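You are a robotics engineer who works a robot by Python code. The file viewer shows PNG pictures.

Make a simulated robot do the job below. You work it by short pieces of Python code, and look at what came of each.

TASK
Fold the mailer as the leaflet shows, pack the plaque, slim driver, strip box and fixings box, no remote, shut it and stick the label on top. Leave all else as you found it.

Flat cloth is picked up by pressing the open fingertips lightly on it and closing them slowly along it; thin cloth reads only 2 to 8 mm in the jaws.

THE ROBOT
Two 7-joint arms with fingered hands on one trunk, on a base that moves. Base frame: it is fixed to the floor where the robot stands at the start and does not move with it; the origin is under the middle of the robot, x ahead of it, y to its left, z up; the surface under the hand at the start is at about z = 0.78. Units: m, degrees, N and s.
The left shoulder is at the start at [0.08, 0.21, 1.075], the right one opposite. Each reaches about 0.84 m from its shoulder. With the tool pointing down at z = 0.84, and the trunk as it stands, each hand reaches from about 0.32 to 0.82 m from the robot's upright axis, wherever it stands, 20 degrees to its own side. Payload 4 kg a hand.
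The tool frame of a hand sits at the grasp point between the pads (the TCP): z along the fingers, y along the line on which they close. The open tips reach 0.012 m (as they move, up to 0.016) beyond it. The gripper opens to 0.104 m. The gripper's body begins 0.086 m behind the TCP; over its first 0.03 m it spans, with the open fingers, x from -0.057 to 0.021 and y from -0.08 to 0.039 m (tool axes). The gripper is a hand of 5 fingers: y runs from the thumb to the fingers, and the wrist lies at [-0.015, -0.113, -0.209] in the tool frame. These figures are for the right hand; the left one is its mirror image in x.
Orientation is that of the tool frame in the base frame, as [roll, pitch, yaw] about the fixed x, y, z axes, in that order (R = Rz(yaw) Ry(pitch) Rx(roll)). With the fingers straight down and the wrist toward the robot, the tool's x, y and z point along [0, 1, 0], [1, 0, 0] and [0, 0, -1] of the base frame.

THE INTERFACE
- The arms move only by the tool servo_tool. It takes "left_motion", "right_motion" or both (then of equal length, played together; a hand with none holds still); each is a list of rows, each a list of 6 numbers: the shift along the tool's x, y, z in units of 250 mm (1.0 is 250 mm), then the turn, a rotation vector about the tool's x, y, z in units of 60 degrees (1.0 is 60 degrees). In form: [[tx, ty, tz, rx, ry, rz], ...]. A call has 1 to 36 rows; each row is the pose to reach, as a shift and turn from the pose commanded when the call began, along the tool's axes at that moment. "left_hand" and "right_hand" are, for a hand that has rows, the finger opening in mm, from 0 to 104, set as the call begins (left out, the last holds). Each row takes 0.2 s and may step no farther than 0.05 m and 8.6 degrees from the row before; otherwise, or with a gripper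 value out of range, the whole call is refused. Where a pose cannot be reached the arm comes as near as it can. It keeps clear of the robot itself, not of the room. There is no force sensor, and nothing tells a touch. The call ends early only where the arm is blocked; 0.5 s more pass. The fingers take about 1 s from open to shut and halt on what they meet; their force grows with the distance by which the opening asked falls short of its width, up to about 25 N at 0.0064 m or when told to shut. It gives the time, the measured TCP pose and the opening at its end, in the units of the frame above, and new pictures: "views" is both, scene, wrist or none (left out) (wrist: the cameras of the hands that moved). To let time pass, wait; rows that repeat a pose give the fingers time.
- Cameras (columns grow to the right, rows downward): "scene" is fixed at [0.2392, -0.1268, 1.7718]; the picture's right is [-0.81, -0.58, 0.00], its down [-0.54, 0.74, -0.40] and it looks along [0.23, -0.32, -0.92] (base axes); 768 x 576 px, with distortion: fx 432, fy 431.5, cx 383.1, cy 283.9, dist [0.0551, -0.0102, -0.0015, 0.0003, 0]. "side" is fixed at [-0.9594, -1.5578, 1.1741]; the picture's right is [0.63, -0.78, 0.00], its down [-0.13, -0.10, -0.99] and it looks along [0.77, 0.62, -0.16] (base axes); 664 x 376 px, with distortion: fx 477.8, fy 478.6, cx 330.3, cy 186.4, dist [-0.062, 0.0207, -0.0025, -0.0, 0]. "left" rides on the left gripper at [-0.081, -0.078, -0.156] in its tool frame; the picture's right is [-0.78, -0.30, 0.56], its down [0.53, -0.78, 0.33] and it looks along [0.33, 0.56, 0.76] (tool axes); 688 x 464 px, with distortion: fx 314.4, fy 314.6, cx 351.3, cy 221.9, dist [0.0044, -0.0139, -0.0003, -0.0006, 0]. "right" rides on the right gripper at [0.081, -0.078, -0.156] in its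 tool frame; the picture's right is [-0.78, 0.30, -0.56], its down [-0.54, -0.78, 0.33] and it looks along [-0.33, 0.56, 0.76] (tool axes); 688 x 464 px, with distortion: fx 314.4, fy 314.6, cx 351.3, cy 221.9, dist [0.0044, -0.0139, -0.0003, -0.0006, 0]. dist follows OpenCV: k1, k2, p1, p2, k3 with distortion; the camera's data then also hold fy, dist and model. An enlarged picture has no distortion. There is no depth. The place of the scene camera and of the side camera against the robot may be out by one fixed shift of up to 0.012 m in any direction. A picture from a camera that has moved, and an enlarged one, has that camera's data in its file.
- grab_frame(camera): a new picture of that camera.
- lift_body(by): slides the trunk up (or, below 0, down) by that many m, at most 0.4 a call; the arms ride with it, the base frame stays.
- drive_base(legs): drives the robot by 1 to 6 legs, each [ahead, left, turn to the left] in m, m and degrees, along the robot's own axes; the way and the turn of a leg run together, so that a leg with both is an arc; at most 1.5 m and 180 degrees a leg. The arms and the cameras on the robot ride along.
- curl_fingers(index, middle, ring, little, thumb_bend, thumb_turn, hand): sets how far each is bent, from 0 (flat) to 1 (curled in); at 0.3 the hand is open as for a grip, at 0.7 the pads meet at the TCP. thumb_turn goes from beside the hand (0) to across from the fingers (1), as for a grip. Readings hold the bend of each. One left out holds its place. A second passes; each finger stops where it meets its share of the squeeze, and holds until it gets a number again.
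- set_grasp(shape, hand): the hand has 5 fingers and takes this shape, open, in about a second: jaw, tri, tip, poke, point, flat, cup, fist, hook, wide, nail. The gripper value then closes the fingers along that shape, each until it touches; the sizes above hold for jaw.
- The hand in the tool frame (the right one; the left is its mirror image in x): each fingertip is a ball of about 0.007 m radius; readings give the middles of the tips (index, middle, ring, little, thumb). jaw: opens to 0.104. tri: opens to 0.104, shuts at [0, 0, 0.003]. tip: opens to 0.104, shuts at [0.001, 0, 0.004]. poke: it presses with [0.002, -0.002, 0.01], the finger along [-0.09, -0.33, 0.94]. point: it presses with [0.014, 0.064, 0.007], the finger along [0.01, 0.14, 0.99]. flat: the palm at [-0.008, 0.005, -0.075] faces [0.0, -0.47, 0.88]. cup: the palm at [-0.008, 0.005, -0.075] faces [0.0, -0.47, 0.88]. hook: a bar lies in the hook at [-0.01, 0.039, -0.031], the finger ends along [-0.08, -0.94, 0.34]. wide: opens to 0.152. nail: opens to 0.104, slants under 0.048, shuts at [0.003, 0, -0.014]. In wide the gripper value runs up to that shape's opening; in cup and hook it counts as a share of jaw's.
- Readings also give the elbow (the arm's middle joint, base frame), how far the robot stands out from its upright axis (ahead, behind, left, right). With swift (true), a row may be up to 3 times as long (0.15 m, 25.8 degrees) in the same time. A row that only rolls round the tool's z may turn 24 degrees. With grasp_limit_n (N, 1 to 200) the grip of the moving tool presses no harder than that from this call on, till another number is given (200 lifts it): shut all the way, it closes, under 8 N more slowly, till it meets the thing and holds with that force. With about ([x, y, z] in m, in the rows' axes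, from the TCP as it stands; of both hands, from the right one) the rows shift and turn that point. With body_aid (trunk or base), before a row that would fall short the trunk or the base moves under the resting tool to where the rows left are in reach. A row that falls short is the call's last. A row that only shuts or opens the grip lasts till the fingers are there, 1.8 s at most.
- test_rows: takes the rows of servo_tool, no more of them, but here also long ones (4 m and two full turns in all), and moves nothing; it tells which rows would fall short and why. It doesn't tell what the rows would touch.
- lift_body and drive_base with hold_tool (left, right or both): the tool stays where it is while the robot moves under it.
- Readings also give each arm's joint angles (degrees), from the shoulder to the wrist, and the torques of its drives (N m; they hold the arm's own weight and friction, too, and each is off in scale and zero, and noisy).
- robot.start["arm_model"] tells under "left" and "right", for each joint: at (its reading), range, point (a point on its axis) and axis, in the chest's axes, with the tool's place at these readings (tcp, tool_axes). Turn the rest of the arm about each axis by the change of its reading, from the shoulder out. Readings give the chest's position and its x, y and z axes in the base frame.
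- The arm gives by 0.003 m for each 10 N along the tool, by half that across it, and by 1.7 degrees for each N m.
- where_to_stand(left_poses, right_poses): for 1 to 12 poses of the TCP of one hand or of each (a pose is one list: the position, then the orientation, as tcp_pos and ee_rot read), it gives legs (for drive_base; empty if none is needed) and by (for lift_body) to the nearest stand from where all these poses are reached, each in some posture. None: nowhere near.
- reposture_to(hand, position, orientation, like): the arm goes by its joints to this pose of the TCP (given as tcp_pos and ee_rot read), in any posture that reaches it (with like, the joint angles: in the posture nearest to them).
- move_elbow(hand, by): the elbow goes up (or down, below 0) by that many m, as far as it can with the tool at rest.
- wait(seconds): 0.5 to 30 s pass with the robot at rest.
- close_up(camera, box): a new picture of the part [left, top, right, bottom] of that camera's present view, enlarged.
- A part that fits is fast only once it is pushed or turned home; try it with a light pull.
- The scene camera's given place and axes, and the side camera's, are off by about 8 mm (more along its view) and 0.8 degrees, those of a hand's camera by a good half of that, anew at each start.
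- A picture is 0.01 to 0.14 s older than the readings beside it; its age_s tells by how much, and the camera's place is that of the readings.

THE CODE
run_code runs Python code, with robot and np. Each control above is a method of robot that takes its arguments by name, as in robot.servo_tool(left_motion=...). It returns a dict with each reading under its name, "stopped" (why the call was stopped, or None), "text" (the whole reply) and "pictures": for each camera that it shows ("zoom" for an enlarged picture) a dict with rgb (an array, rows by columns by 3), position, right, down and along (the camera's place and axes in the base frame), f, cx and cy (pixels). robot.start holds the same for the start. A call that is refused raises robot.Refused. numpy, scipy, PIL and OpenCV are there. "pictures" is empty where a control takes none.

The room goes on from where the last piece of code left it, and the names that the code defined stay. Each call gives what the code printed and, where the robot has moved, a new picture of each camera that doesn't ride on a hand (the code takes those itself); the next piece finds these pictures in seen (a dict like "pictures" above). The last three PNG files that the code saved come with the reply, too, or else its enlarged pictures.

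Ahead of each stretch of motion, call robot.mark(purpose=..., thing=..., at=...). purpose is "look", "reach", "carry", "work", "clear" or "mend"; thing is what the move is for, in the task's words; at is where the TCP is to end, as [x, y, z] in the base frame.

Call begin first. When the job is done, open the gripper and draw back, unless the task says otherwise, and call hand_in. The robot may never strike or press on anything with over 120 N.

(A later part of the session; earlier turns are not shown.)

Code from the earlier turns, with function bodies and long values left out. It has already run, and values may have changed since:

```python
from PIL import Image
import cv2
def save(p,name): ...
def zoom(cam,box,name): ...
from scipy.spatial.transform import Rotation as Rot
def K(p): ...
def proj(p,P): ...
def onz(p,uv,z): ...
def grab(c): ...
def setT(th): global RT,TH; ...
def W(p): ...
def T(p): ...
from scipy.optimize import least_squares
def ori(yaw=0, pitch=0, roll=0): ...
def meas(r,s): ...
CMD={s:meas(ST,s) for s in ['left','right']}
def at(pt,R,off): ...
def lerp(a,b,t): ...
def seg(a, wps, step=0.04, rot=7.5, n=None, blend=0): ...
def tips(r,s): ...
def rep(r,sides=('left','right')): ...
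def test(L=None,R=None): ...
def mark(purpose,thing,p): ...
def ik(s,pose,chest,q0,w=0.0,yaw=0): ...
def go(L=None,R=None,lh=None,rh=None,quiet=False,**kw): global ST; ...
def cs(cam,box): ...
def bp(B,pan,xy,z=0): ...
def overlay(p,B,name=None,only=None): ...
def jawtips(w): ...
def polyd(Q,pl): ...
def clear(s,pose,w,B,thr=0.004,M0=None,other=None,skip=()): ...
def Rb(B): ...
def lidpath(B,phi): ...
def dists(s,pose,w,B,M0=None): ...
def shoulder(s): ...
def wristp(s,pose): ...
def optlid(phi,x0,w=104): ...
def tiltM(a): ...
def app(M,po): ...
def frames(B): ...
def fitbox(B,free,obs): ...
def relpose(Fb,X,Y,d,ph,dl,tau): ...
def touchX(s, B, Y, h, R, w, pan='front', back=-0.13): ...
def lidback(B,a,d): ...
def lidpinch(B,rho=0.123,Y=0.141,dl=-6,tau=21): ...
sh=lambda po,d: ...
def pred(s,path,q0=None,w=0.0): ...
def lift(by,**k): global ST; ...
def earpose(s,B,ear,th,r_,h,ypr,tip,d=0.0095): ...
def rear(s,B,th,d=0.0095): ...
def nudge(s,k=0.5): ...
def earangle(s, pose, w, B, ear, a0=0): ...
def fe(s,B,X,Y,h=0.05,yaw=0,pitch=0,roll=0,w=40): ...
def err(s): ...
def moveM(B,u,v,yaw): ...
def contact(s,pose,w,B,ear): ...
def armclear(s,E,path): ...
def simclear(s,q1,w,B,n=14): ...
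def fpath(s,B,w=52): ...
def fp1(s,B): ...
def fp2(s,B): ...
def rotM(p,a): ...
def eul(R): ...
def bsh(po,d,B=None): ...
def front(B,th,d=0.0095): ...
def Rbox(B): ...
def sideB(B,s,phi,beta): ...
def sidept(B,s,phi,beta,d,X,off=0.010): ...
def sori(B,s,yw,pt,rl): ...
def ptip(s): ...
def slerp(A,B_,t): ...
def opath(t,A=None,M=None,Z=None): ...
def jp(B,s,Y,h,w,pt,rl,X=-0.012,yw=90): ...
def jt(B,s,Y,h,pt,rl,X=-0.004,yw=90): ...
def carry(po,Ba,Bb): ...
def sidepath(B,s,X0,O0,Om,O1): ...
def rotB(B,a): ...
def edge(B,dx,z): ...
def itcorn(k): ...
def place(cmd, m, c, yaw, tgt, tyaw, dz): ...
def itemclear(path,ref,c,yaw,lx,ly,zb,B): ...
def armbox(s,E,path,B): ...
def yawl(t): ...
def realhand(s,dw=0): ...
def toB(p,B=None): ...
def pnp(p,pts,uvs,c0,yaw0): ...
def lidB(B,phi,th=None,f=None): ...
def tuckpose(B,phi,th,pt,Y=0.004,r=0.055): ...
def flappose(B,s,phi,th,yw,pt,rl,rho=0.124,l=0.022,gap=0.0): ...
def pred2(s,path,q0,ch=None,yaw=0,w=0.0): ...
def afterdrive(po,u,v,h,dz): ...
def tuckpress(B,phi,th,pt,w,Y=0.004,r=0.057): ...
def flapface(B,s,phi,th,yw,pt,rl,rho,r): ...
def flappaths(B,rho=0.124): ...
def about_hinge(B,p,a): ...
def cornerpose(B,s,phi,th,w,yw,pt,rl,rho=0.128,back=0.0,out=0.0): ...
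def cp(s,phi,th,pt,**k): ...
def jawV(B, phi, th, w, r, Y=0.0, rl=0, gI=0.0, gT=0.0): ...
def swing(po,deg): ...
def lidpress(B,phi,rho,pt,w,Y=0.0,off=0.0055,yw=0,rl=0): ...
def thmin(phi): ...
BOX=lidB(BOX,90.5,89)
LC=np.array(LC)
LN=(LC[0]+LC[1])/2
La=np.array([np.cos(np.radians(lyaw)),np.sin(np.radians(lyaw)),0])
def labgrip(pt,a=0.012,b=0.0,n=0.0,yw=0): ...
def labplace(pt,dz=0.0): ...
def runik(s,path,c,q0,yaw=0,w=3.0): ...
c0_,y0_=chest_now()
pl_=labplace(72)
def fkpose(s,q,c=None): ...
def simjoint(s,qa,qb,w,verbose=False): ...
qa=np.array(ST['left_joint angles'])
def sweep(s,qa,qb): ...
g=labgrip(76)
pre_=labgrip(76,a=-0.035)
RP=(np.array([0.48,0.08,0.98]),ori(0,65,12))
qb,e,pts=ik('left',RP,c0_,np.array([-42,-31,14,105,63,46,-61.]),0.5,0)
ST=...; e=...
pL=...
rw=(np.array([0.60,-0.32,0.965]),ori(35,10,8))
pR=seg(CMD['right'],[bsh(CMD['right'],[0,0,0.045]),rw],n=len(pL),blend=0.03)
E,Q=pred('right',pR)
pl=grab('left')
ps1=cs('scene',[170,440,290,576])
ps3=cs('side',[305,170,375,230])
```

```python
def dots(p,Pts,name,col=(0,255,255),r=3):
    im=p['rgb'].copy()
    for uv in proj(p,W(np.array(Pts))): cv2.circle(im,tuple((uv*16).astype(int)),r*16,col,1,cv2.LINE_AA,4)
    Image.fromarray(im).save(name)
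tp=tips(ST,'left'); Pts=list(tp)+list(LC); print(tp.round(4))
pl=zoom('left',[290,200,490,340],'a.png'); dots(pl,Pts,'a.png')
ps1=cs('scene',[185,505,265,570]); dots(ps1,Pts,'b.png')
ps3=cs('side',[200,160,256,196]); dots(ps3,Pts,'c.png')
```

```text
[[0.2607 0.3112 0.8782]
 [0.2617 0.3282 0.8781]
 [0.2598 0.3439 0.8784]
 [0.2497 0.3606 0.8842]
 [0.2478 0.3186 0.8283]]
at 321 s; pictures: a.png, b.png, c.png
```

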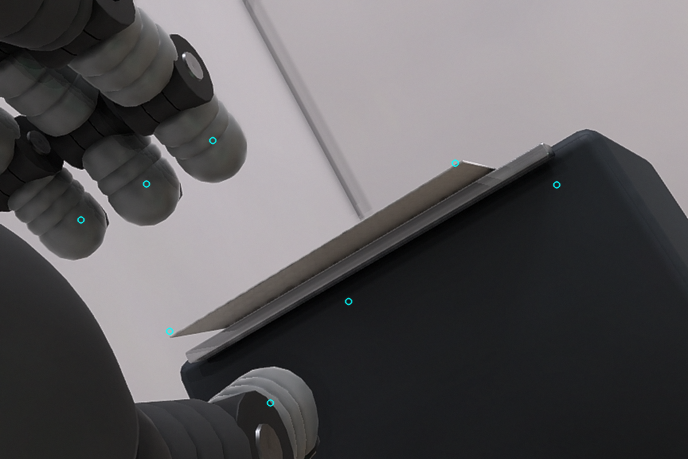

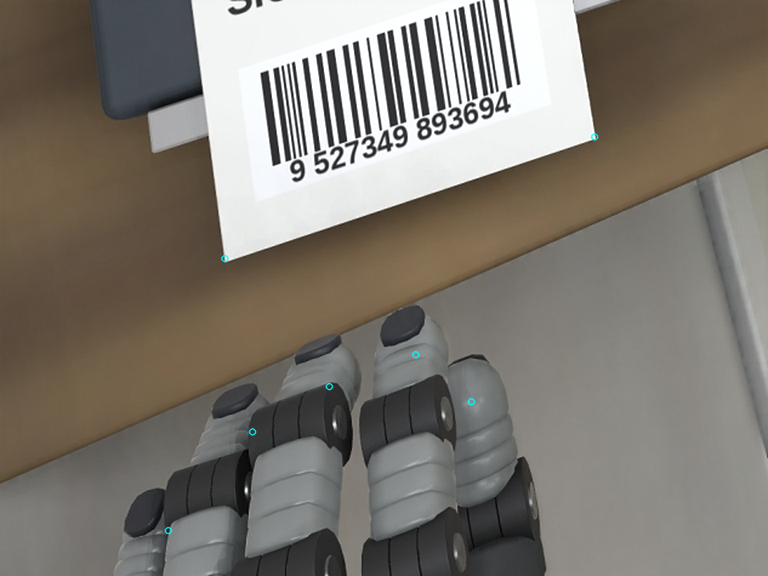

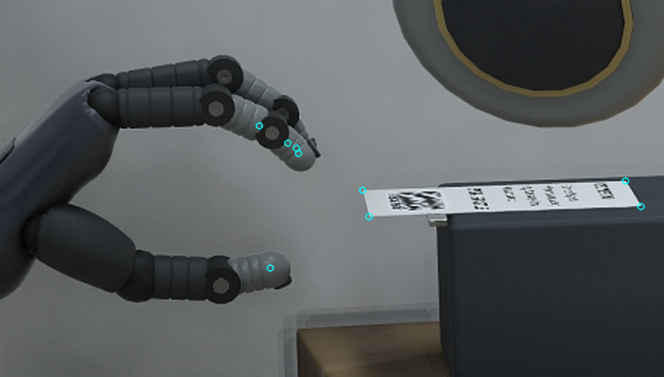

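```python
g=labgrip(77,a=0.011,b=-0.003,n=0.001)
mark('reach','label',g[0])
r=go([lerp(CMD['left'],g,t) for t in (0.35,0.7,0.92,1)],None,lh=26)
print(tips(ST,'left').round(4))
ps3=cs('side',[212,160,268,196]); save(ps3,'c.png')
pl=zoom('left',[250,190,450,330],'a.png')
```

```text
t 323.2 stopped None
left tcp [0.2952 0.3075 0.8569] err mm [-0.8  0.6 -0.1] deg 0.32 w 0.0265 elbow [-0.012  0.273  1.071]
   q [-58.4, -45.9, 29.3, 42.4, 37.6, 101.8, 17.7] tq [0.35, -7.96, 1.66, 1.41, 0.24, 1.09, 0.01]
[[0.3034 0.3009 0.8756]
 [0.3037 0.3177 0.8755]
 [0.3025 0.333  0.8772]
 [0.2928 0.3508 0.8824]
 [0.2931 0.3077 0.8358]]
at 323 s; pictures: scene, side, c.png, a.png
```

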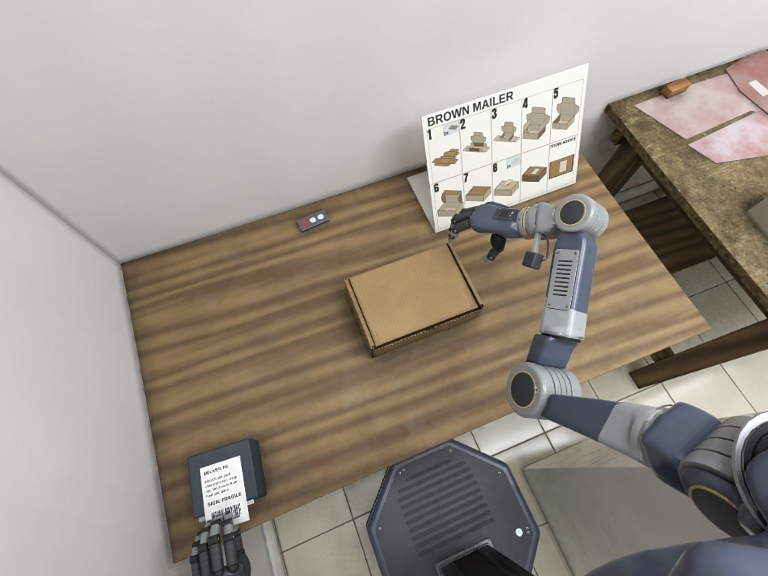

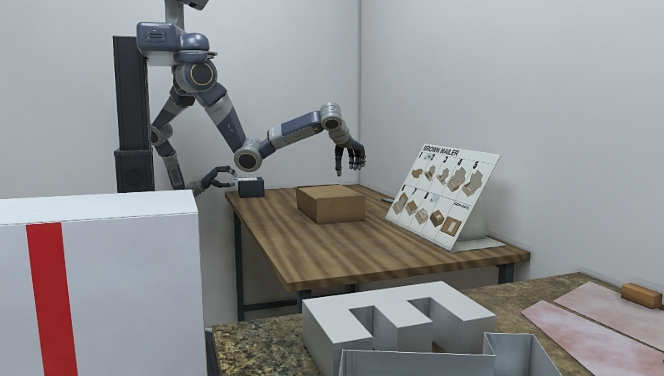

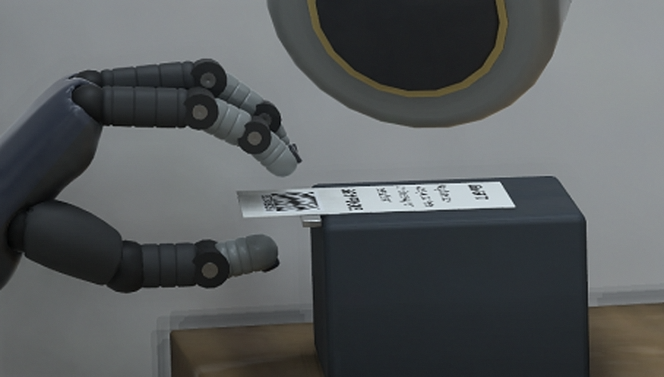

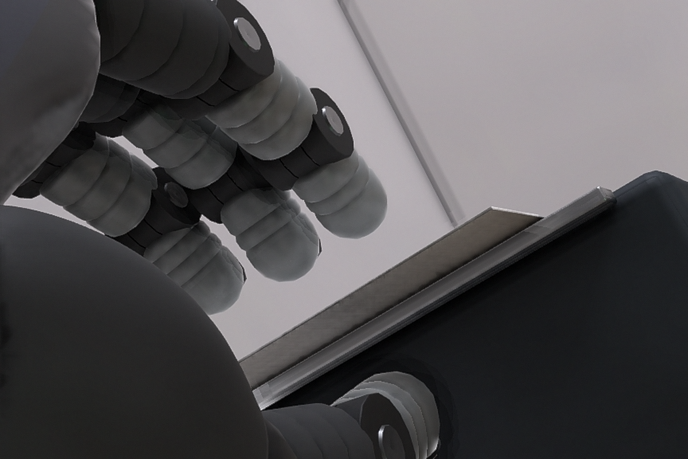

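```python
mark('reach','label',g[0])
r=go([CMD['left']],None,lh=0,grasp_limit_n=10)
print(ST['left_fingertips']); print(tips(ST,'left').round(4))
ps3=cs('side',[212,160,268,196]); save(ps3,'c.png')
pl=zoom('left',[250,190,450,330],'a.png')
ps1=cs('scene',[170,440,290,560]); dots(ps1,LC,'b.png')
```

```text
t 324.7 stopped None
left tcp [0.2962 0.3088 0.8575] err mm [0.3 1.9 0.5] deg 0.22 w 0.0003 elbow [-0.012  0.273  1.071]
   q [-58.3, -46.0, 29.3, 42.7, 37.6, 101.9, 17.7] tq [0.51, -7.7, 1.01, 1.3, -0.05, 0.27, -0.1]
[[-0.0061, 0.0039, 0.0041], [0.0111, 0.0059, 0.0043], [0.0273, 0.0052, 0.0006], [0.0417, 0.0045, -0.0136], [-0.0001, -0.008, 0.0038]]
[[0.3005 0.3023 0.8604]
 [0.3027 0.3193 0.8623]
 [0.3005 0.3358 0.8623]
 [0.2878 0.3514 0.8648]
 [0.2981 0.3085 0.8489]]
at 325 s; pictures: scene, side, c.png, a.png, b.png
```

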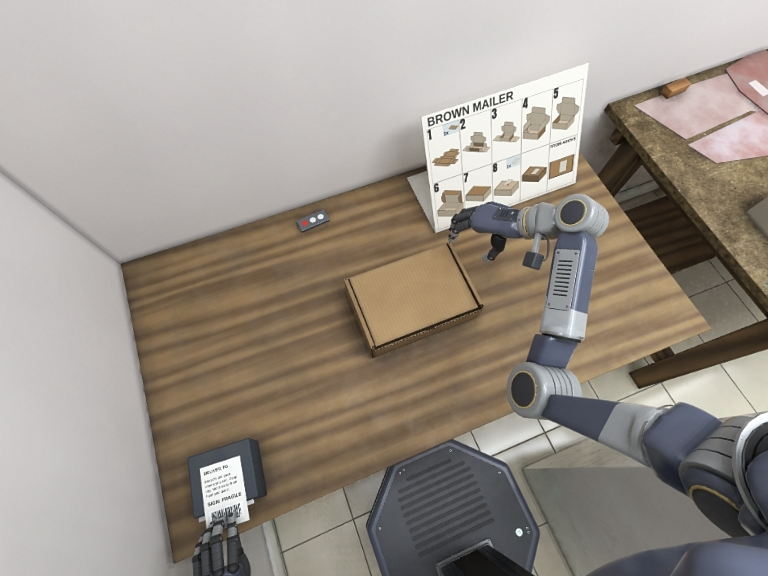

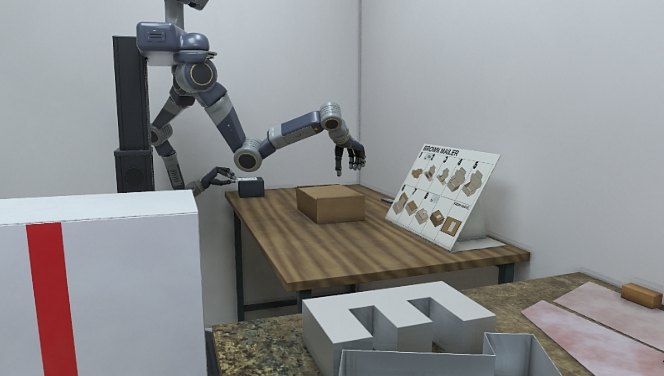

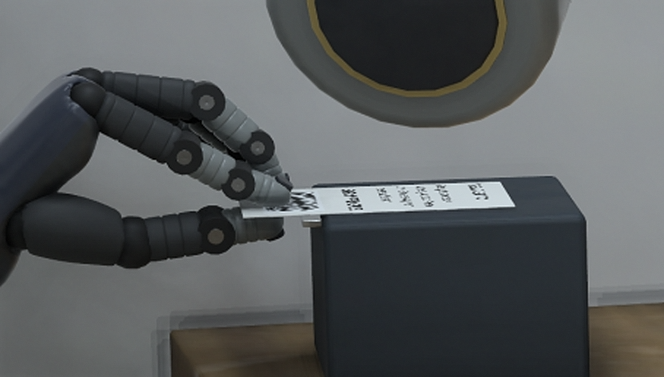

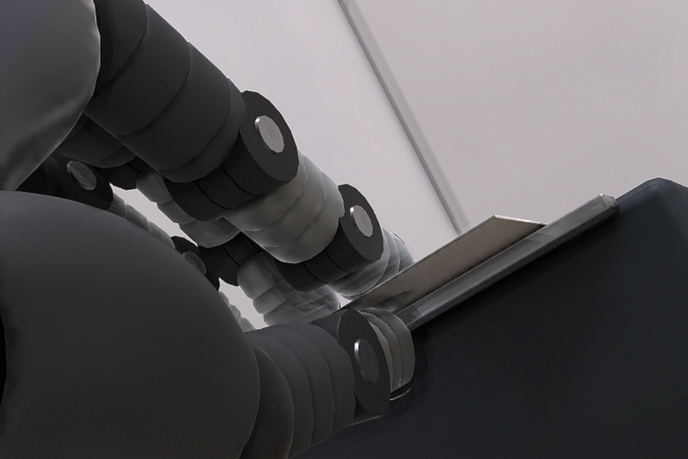

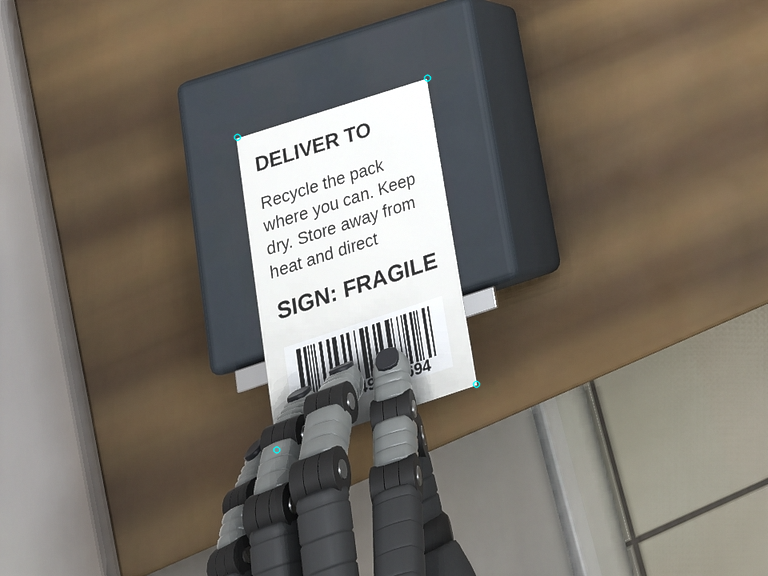

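```python
c=CMD['left']
pL=[(c[0]+La*a+[0,0,z],c[1]) for a,z in [(0,0.004),(0.0005,0.011),(0.002,0.02),(0.003,0.032),(0.003,0.046)]]
mark('carry','label',pl_[0])
r=go(pL,None)
print(ST['left_fingertips'])
ps3=cs('side',[212,150,276,196]); save(ps3,'c.png')
pl=zoom('left',[250,130,530,330],'a.png')
ps1=cs('scene',[160,440,290,570]); dots(ps1,LC,'b.png')
```

```text
t 326.1 stopped None
left tcp [0.3    0.3067 0.9035] err mm [1.1 0.1 0.5] deg 0.3 w 0.0003 elbow [-0.043  0.287  1.112]
   q [-54.8, -55.4, 27.5, 58.7, 38.4, 95.5, 14.9] tq [0.35, -7.97, 2.22, 1.9, 0.15, 1.16, -0.05]
[[-0.0061, 0.0039, 0.0041], [0.0112, 0.0044, 0.003], [0.0282, 0.0036, -0.0008], [0.0419, 0.0017, -0.0121], [-0.0004, -0.008, 0.0032]]
at 326 s; pictures: scene, side, c.png, a.png, b.png
```

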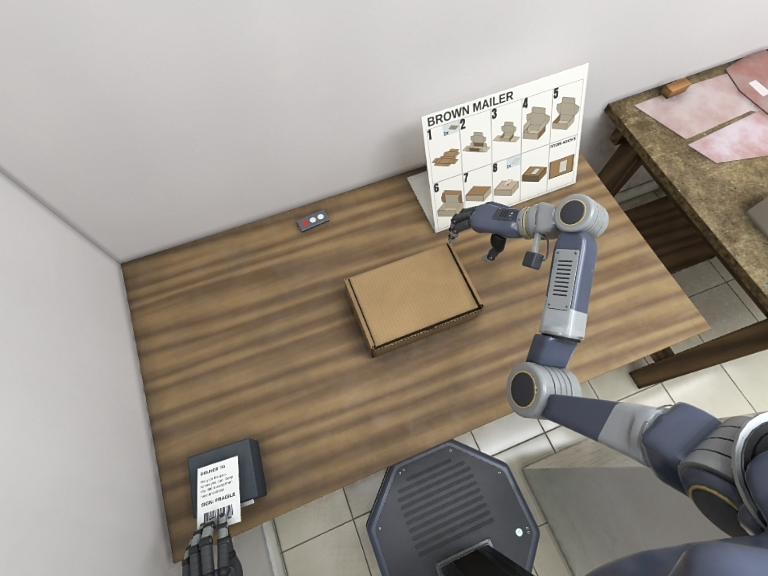

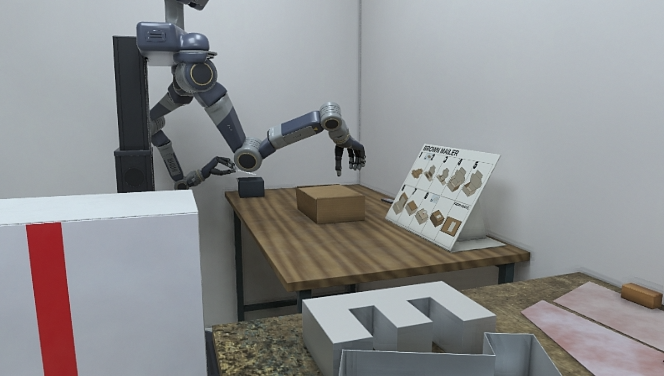

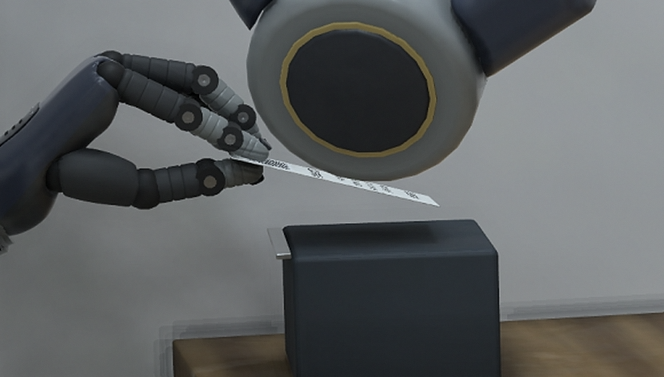

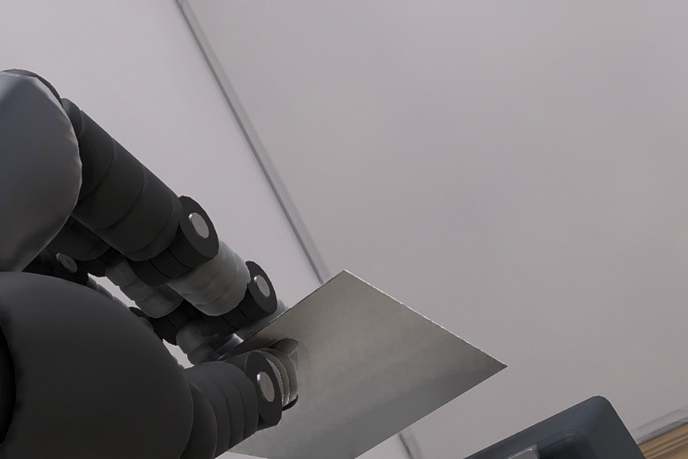

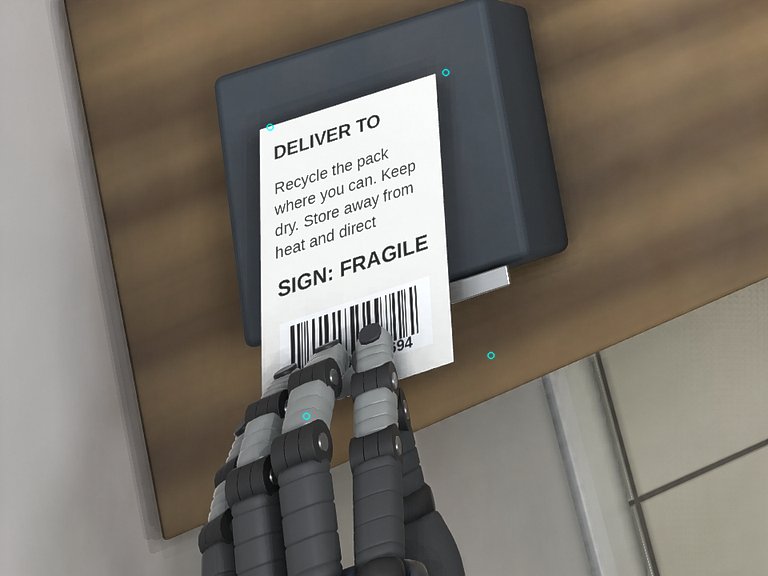

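```python
LL,LW=0.1138,0.0758
LCOR={'NL':(0,LW/2,0),'NR':(0,-LW/2,0),'FR':(LL,-LW/2,0),'FL':(LL,LW/2,0)}
def fitlab(obs,p0,R0,wts=None):
    def f(x):
        R=Rot.from_rotvec(x[3:]).as_matrix()@R0; o=[]
        for i,(p,uv,k) in enumerate(obs):
            X=W(p0+x[:3]+R@np.array(LCOR[k])); o.append((proj(p,X)-np.array(uv))/K(p)[0]*np.linalg.norm(X-p['position'])*1000*(1 if wts is None else wts[i]))
        return np.concatenate(o)
    s=least_squares(f,np.zeros(6),x_scale=[.001]*3+[.01]*3); R=Rot.from_rotvec(s.x[3:]).as_matrix()@R0
    print('res',s.fun.round(1),'origin',(p0+s.x[:3]).round(4),'yaw,pitch,roll',Rot.from_matrix(R).as_euler('ZYX',degrees=True).round(1)); return p0+s.x[:3],R
obs=[(ps1,(260,129),'FL'),(ps1,(435,74),'FR'),(ps1,(454,361),'NR'),(ps3,(440,206),'FR'),(ps3,(423,195),'FL'),(ps3,(232,158),'NR'),(pl,(345,269),'NR'),(pl,(507,366),'FR')]
lp,lR=fitlab(obs,LN+[0,0,0.05],Rot.from_euler('ZYX',[-5,15,0],degrees=True).as_matrix())
m=meas(ST,'left'); LH=(m[1].T@(lp-m[0]),m[1].T@lR); print(LH[0].round(4),LH[1].round(3))
print('tips in label frame',((tips(ST,'left')-lp)@lR).round(4))
pb=cs('scene',[335,232,495,362]); overlay(pb,BOX,'a.png',only=['lid'])
ps4=cs('side',[292,175,372,230]); overlay(ps4,lidB(BOX,91.5),'b.png',only=['lid','front'])
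```

```text
res [ 0.2  0.2  0.9 -0.3  1.2 -0.7 -0.8  1.5  2.   0.3 -0.8  0.2 -0.8 -0.5 -3.1 -0.3] origin [0.2907 0.3115 0.9039] yaw,pitch,roll [-5.7 15.7 -2.4]
[ 0.004  -0.0018 -0.0096] [[-0.009  0.999  0.035]
 [-0.044 -0.035  0.998]
 [ 0.999  0.008  0.044]]
tips in label frame [[ 0.0135 -0.0102  0.006 ]
 [ 0.0123  0.0071  0.007 ]
 [ 0.0084  0.0241  0.0067]
 [-0.003   0.0377  0.0047]
 [ 0.0131 -0.0041 -0.0057]]
at 326 s; pictures: a.png, b.png
```

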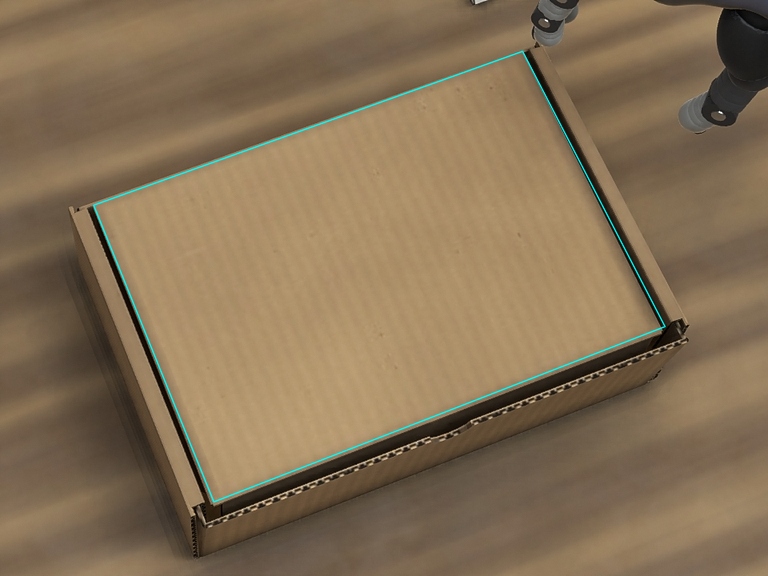

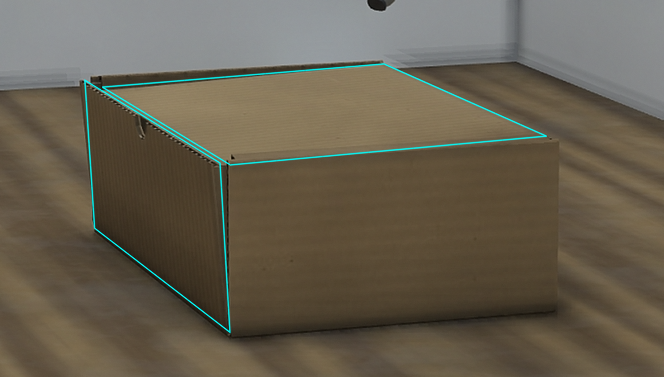

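```python
BOX=lidB(BOX,91.6,89)
Mlid=frames(BOX)['lid']
def lidpt(X,Y,up=0.0): return bp(BOX,'lid',(0.1751+0.0847-X,Y),-0.0015-up)
FE=lidpt(LL/2+0.0005,-0.020); print('far edge',FE,'centre',lidpt(0,-0.02))
def labpose(tilt,dz=0.0,d=(0,0)):
    R=Rot.from_euler('ZYX',[BOX['yaw'],tilt,0],degrees=True).as_matrix(); p=FE+[d[0],d[1],dz]-R@[LL,0,0]
    Rt=R@LH[1].T; return (p-Rt@LH[0],Rt)
TILT=18
hov=labpose(TILT,0.010); fin=labpose(TILT,0.0)
print(hov[0],eul(hov[1]),wristp('left',fin))
c=CMD['left']
pL=seg(c,[(c[0]+[0.012,-0.03,0.04],c[1]),(np.array([0.43,0.06,0.955]),slerp(c[1],hov[1],0.6)),(hov[0]+[-0.006,0.03,0.03],hov[1]),hov],step=0.042,blend=0.04)
E,Q=pred('left',pL+[fin]); print(Q.round(0)); print(E.round(2)); print(armclear('left',E,pL+[fin]),armbox('left',E,pL+[fin],BOX))
for po in pL+[fin]: print(po[0].round(3),clear('left',po,0,BOX,0.03)[:150])
def thumbpress(P,yw=40,pt=18,rl=8,w=65): return at(P,ori(yw,pt,rl),jawtips(w)[4])
tl=np.radians(TILT); nl=np.array([np.sin(tl),0,np.cos(tl)]); al=np.array([np.cos(tl),0,-np.sin(tl)])
PIN=FE-al*0.014+nl*0.0078
rp=thumbpress(PIN); rhov=bsh(rp,[0.004,-0.02,0.045])
print(rp[0],clear('right',rp,65,BOX,0.03,other=('left',fin,0)))
pR=seg(CMD['right'],[rhov],n=6); E,Q=pred('right',pR+[rp]); print(Q[-1].round(0),E[-1].round(3))
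test(pL+[fin],[CMD['right']]*(len(pL)-6)+pR+[rp])
```

```text
far edge [ 0.64172164 -0.20503291  0.87108694] centre [ 0.58434406 -0.20496773  0.86948424]
[ 0.54324008 -0.2089113   0.91530759] [-7.6 74.4  7.7] [ 0.31173417 -0.19125291  0.85269396]
[[-52. -60.  26.  71.  38.  90.  10.   0.]
 [-50. -60.  24.  79.  37.  84.   4.   0.]
 [-49. -58.  23.  85.  37.  79.  -2.   0.]
 [-48. -54.  21.  88.  37.  74.  -7.   0.]
 [-47. -50.  19.  91.  37.  70. -13.   0.]
 [-46. -45.  16.  93.  37.  66. -19.   0.]
 [-45. -39.  14.  94.  37.  62. -25.   0.]
 [-44. -33.  10.  93.  38.  59. -31.   0.]
 [-43. -27.   6.  91.  40.  58. -37.   0.]
 [-42. -21.   3.  87.  42.  58. -43.   0.]
 [-42. -14.  -1.  83.  45.  59. -48.   0.]
 [-43.  -7.  -4.  78.  49.  60. -52.   0.]
 [-45.   0.  -5.  71.  52.  62. -56.   0.]
 [-47.   8.  -6.  62.  55.  66. -57.   0.]
 [-50.  15.  -7.  49.  56.  71. -53.   0.]
 [-50.  16.  -7.  46.  55.  73. -51.   0.]]
[[-0.06  0.29  1.13]
 [-0.06  0.29  1.13]
 [-0.06  0.28  1.12]
 [-0.06  0.27  1.11]
 [-0.05  0.26  1.09]
 [-0.05  0.24  1.07]
 [-0.03  0.23  1.05]
 [-0.02  0.21  1.03]
 [-0.    0.19  1.01]
 [ 0.02  0.17  1.  ]
 [ 0.05  0.15  0.98]
 [ 0.07  0.12  0.97]
 [ 0.1   0.1   0.97]
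 [ 0.13  0.07  0.97]
 [ 0.16  0.04  0.98]
 [ 0.16  0.04  0.98]]
{'crate': np.float64(0.312), 'wallL': np.float64(0.08), 'holder': np.float64(0.129), 'table': np.float64(0.026)} 0.13
[0.309 0.282 0.933] 
[0.326 0.249 0.944] 
[0.345 0.214 0.946] 
[0.365 0.179 0.948] 
[0.384 0.144 0.95 ] 
[0.403 0.109 0.952] 
[0.422 0.074 0.954] 
[0.439 0.039 0.954] 
[0.456 0.002 0.953] 
[ 0.472 -0.034  0.951] 
[ 0.489 -0.07   0.95 ] 
[ 0.505 -0.107  0.948] 
[ 0.521 -0.143  0.947] 
[ 0.536 -0.179  0.94 ] 
[ 0.543 -0.209  0.915] thumbP/front:24 thumbM/front:25 thumbP/lid:25 thumbM/lid:25 thumbT/lid:27 thumbP/tuck:28 thumbM/tuck:28
[ 0.543 -0.209  0.905] thumbP/front:14 thumbM/front:15 thumbT/front:30 thumbP/lid:16 thumbM/lid:15 thumbT/lid:17 thumbP/tuck:18 thumbM/tuck:18 thumbT/tuck:27 wrist/table:27
[ 0.65996113 -0.18103243  0.89770111] thumbM/lid:19 thumbT/lid:3
[-25.  38.  43.  63.  26. -68. -61.   0.] [ 0.268 -0.25   1.027]
every row is in reach
left fingertips at the last pose, as now bent (base frame): [[0.348, -0.475, 0.908], [0.357, -0.46, 0.909], [0.363, -0.444, 0.909], [0.361, -0.426, 0.912], [0.349, -0.467, 0.898]]
right fingertips at the last pose, as now bent (base frame): [[0.498, -0.493, 0.907], [0.501, -0.51, 0.905], [0.503, -0.527, 0.906], [0.504, -0.543, 0.916], [0.424, -0.51, 0.882]]
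at 326 s; pictures: scene, side
```

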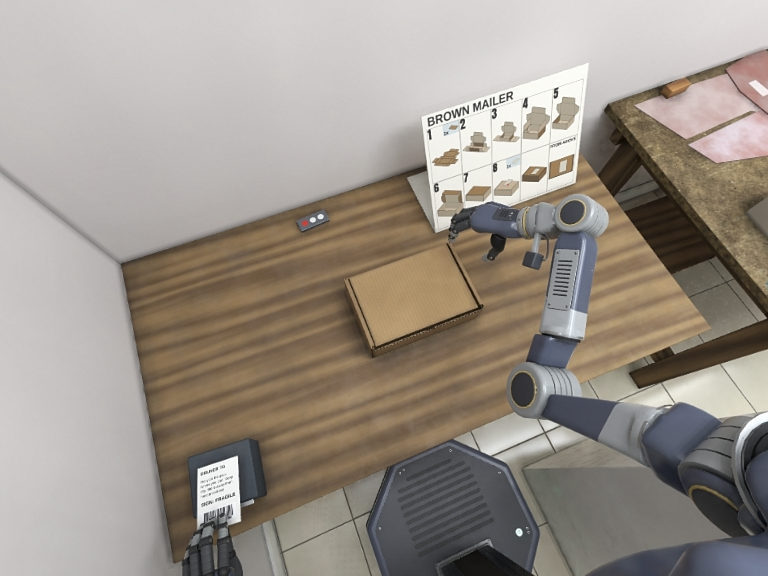

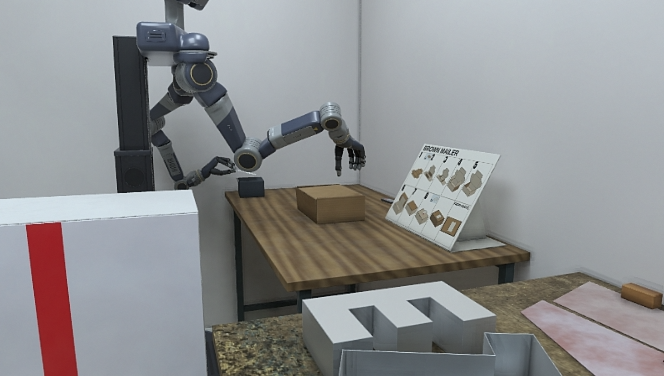

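```python
mark('carry','label',fin[0])
r=go(pL,None)
m=meas(ST,'left'); lp0=m[0]+m[1]@LH[0]; lR0=m[1]@LH[1]
cor=[lp0+lR0@np.array(LCOR[k]) for k in LCOR]; tgt=[lidpt(X,-0.02+Y) for X in (-LL/2,LL/2) for Y in (-LW/2,LW/2)]
ps1=cs('scene',[380,250,470,350]); dots(ps1,cor,'b.png')
ps3=cs('side',[290,160,360,205]); dots(ps3,cor,'c.png')
pl=zoom('left',[290,200,570,400],'a.png'); dots(pl,cor,'a.png')
```

```text
t 330.3 stopped None
left tcp [ 0.5415 -0.2086  0.9168] err mm [-1.8  0.3  1.5] deg 0.21 w 0.0003 elbow [0.156 0.044 0.977]
   q [-44.6, 14.8, -14.9, 50.1, 58.5, 72.1, -54.1] tq [0.75, 8.64, 0.04, 5.7, -1.15, 0.73, 0.05]
at 330 s; pictures: scene, side, b.png, c.png, a.png
```

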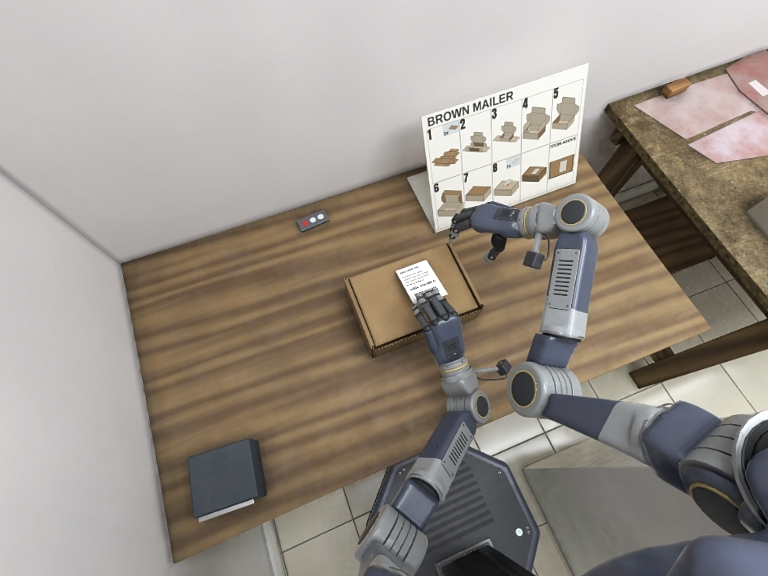

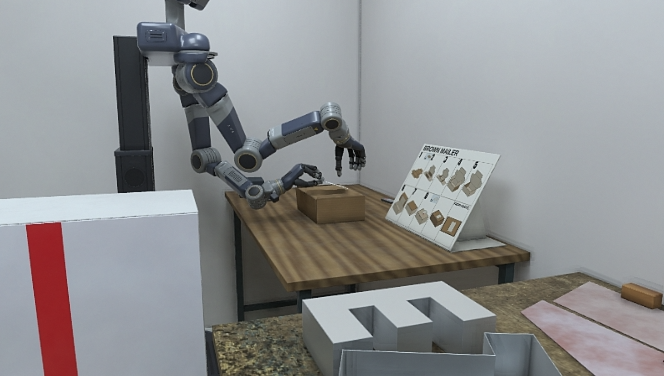

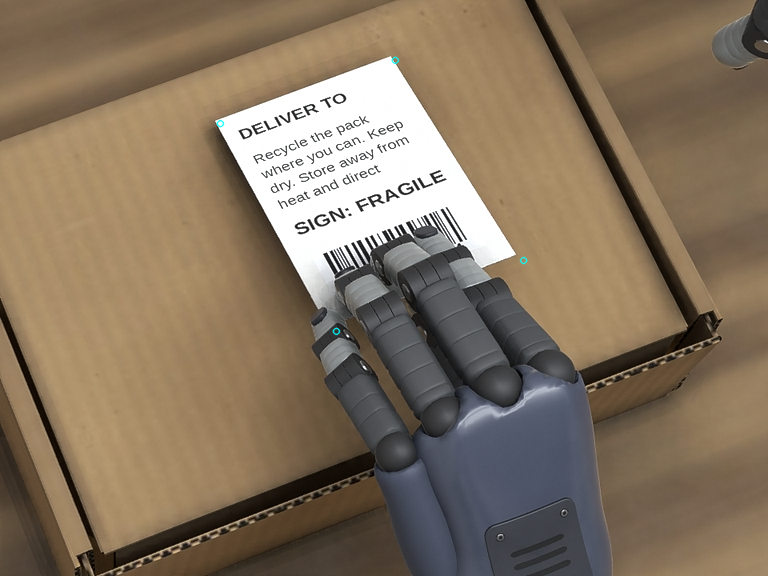

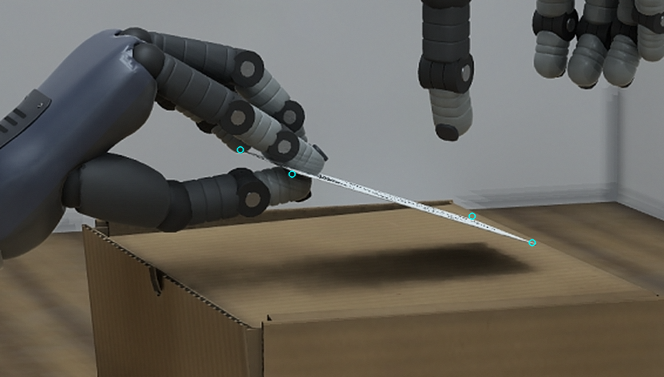

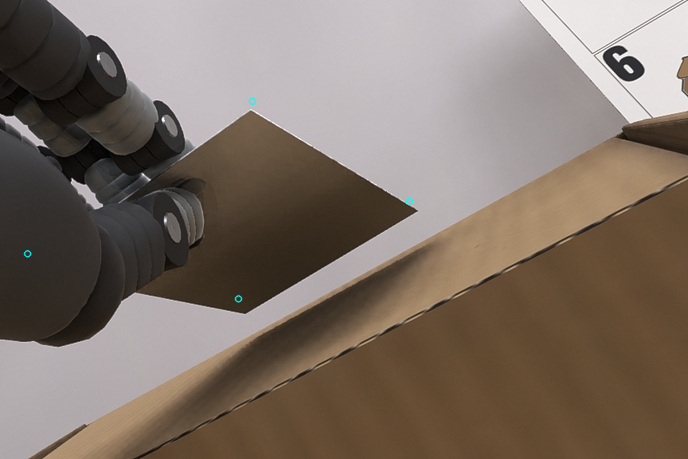

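```python
obs=[(ps1,(215,121),'FL'),(ps1,(391,57),'FR'),(ps1,(516,255),'NR'),(ps3,(533,243),'FR'),(pl,(251,110),'NR'),(pl,(417,211),'FR'),(pl,(246,313),'FL')]
lp,lR=fitlab(obs,lp0,lR0,wts=[1,1,1,1,.5,.5,.5])
for k in LCOR: print(k,toB(lp+lR@np.array(LCOR[k])).round(4),'over lid',round(-(((lp+lR@np.array(LCOR[k]))-Mlid[:3,3])@Mlid[:3,2])-0.0015,4))
lp2,lR2=fitlab(obs[4:]+[obs[0]],lp0,lR0,wts=[1,1,1,.05])
for k in LCOR: print(k,toB(lp2+lR2@np.array(LCOR[k])).round(4))
im=pl['rgb'].copy(); overlay(pl,BOX,'a.png',only=['lid','front'])
LH=(m[1].T@(lp-m[0]),m[1].T@lR)
fin=labpose(TILT,0.0); print(fin[0],eul(fin[1]),CMD['left'][0],eul(CMD['left'][1]))
```

```text
res [ 0.4  0.8 -0.   0.3 -0.5  0.3  1.3  1.1 -0.2 -0.4 -1.1 -1.1 -0.3 -1. ] origin [ 0.5345 -0.2025  0.9163] yaw,pitch,roll [-1.1 18.8 -2.2]
NL [-0.0496  0.0203  0.1319] over lid 0.0468
NR [-0.05   -0.0555  0.1347] over lid 0.0496
FR [ 0.0577 -0.0574  0.098 ] over lid 0.0099
FL [0.0581 0.0184 0.0952] over lid 0.0071
res [ 0.  -0.  -0.   0.   0.  -0.   0.1  0.2] origin [ 0.531  -0.2036  0.915 ] yaw,pitch,roll [-1.2 19.3 -1.6]
NL [-0.0529  0.0192  0.131 ]
NR [-0.0537 -0.0566  0.1329]
FR [ 0.0537 -0.0586  0.0953]
FL [0.0544 0.0172 0.0934]
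[ 0.54044617 -0.21103172  0.90660168] [-14.9  74.8  15.5] [ 0.54324008 -0.2089113   0.91530759] [-7.6 74.4  7.7]
at 330 s; pictures: a.png
```

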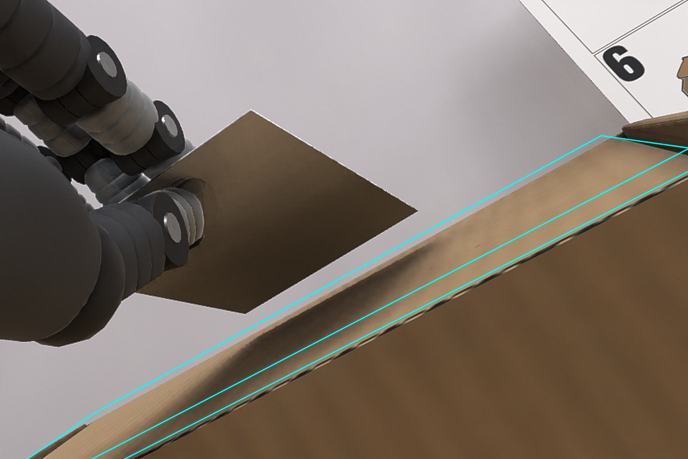

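```python
fin=labpose(TILT,-0.0025,d=(0.0005,0))
pL=[lerp(CMD['left'],fin,t) for t in (0.1,0.25,0.45,0.65,0.85,1,1)]
rp=thumbpress(PIN); r1=bsh(rp,[0,0,0.008])
pR=seg(CMD['right'],[bsh(rp,[0.0,-0.012,0.04]),r1],n=7,blend=0.025)
print([clear('right',po,65,BOX,0.012,other=('left',fin,0)) for po in pR])
mark('carry','label',fin[0])
r=go(pL,pR)
m=meas(ST,'left'); lp0=m[0]+m[1]@LH[0]; lR0=m[1]@LH[1]
cor=[lp0+lR0@np.array(LCOR[k]) for k in LCOR]
ps1=cs('scene',[380,245,470,335]); dots(ps1,tgt+[tips(ST,'right')[4]],'b.png')
ps3=cs('side',[300,162,360,200]); dots(ps3,cor+[tips(ST,'right')[4]],'c.png')
pl=zoom('left',[330,200,570,380],'a.png')
print('thumb over label',((tips(ST,'right')[4]-lp0)@lR0).round(4))
```

```text
['', '', '', '', '', '', 'thumbT/lid:11']
t 332.7 stopped None
left tcp [ 0.5424 -0.2112  0.9027] err mm [ 1.5 -0.2 -1.4] deg 0.39 w 0.0003 elbow [0.167 0.037 0.977]
   q [-45.7, 16.7, -15.2, 44.5, 58.1, 74.9, -53.2] tq [0.67, 8.46, -0.1, 5.57, -0.99, 0.7, 0.0]
right tcp [ 0.6576 -0.1844  0.906 ] err mm [-2.4 -3.3  0.3] deg 0.28 w 0.0648 elbow [ 0.263 -0.252  1.025]
   q [-25.6, 37.8, 43.0, 65.6, 25.4, -69.0, -59.3] tq [0.83, 11.3, -1.76, 5.44, 1.01, 0.52, -0.1]
thumb over label [ 0.0922 -0.003   0.0181]
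at 333 s; pictures: scene, side, b.png, c.png, a.png
```

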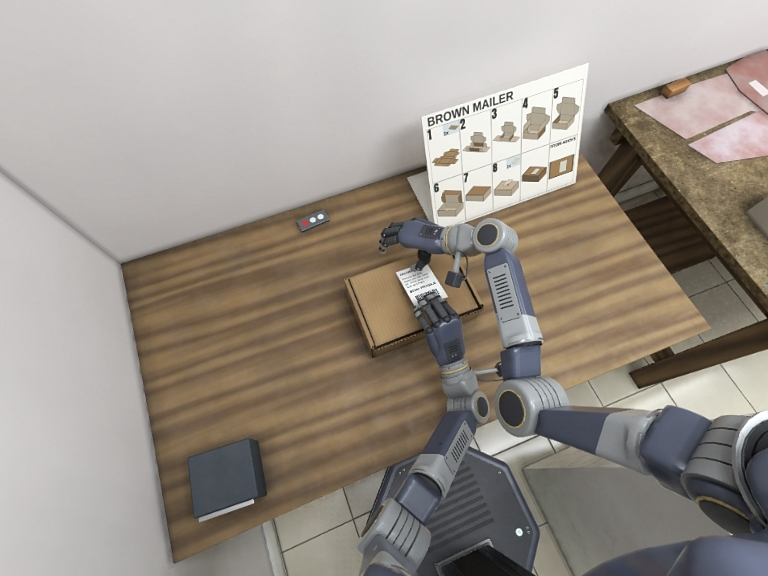

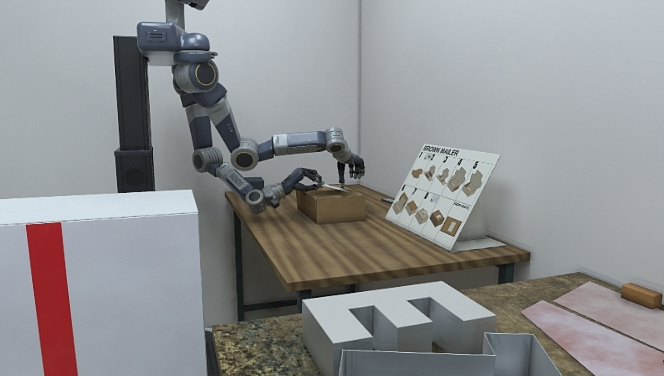

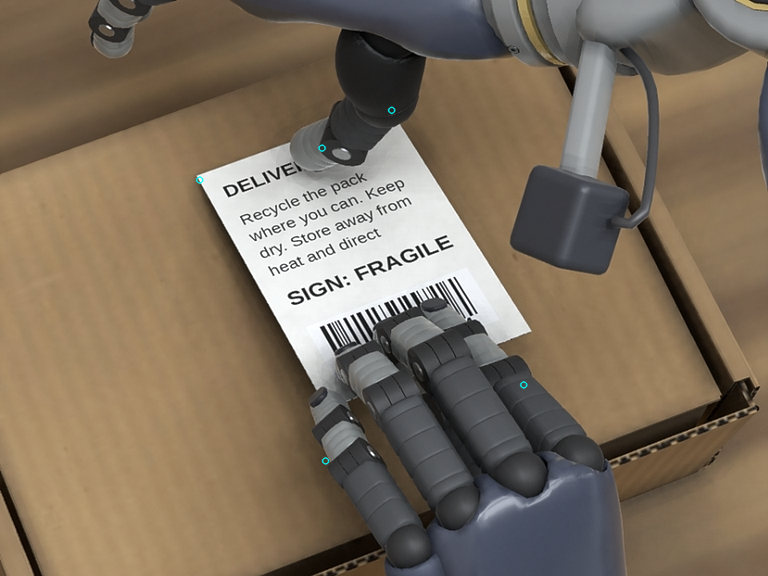

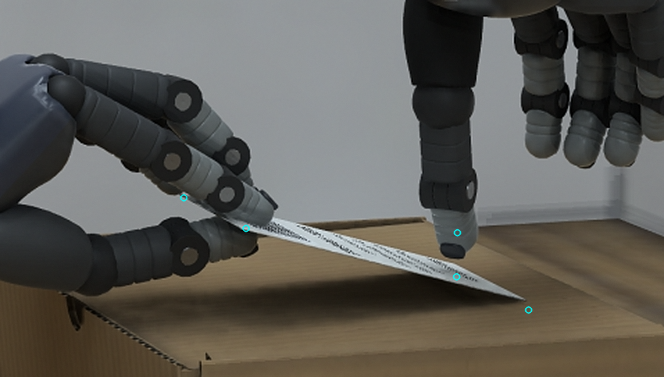

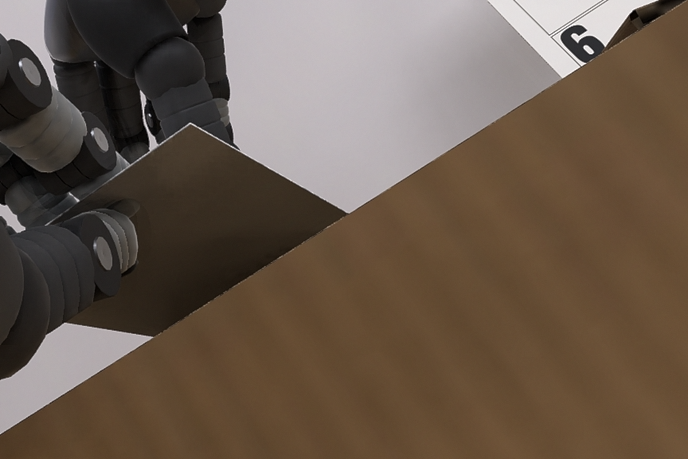

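```python
print('NR',toB(T(onz(ps1,(531,333),0.9055))).round(4),'FL',toB(T(onz(ps1,(197,175),0.8713))).round(4))
c=CMD['right']; pR=[bsh(c,d) for d in ([0.004,0,-0.005],[0.006,0,-0.009],[0.0065,0,-0.0112])]
mark('work','label',pR[-1][0])
r=go(None,pR)
print(ST['right_fingertips'][4],ST['left_fingertips'])
ps1=cs('scene',[380,245,470,335]); dots(ps1,tgt+[tips(ST,'right')[4]],'b.png')
ps3=cs('side',[300,162,360,200]); dots(ps3,[tips(ST,'right')[4]],'c.png')
save(grab('right'),'a.png')
```

```text
NR [-0.0518 -0.0572  0.1225] FL [0.0588 0.018  0.0883]
t 333.6 stopped None
right tcp [ 0.6656 -0.1817  0.8969] err mm [-0.9 -0.6  2.4] deg 0.1 w 0.064 elbow [ 0.269 -0.25   1.025]
   q [-24.4, 39.0, 42.7, 61.9, 25.4, -67.2, -60.8] tq [0.38, 10.46, -1.65, 3.82, 0.51, 0.45, -0.15]
[-0.0001, -0.0404, 0.0032] [[-0.0066, 0.0038, 0.0037], [0.0112, 0.0044, 0.003], [0.0282, 0.0036, -0.0008], [0.0419, 0.0017, -0.0121], [0.0003, -0.0063, 0.0023]]
at 334 s; pictures: scene, side, b.png, c.png, a.png
```

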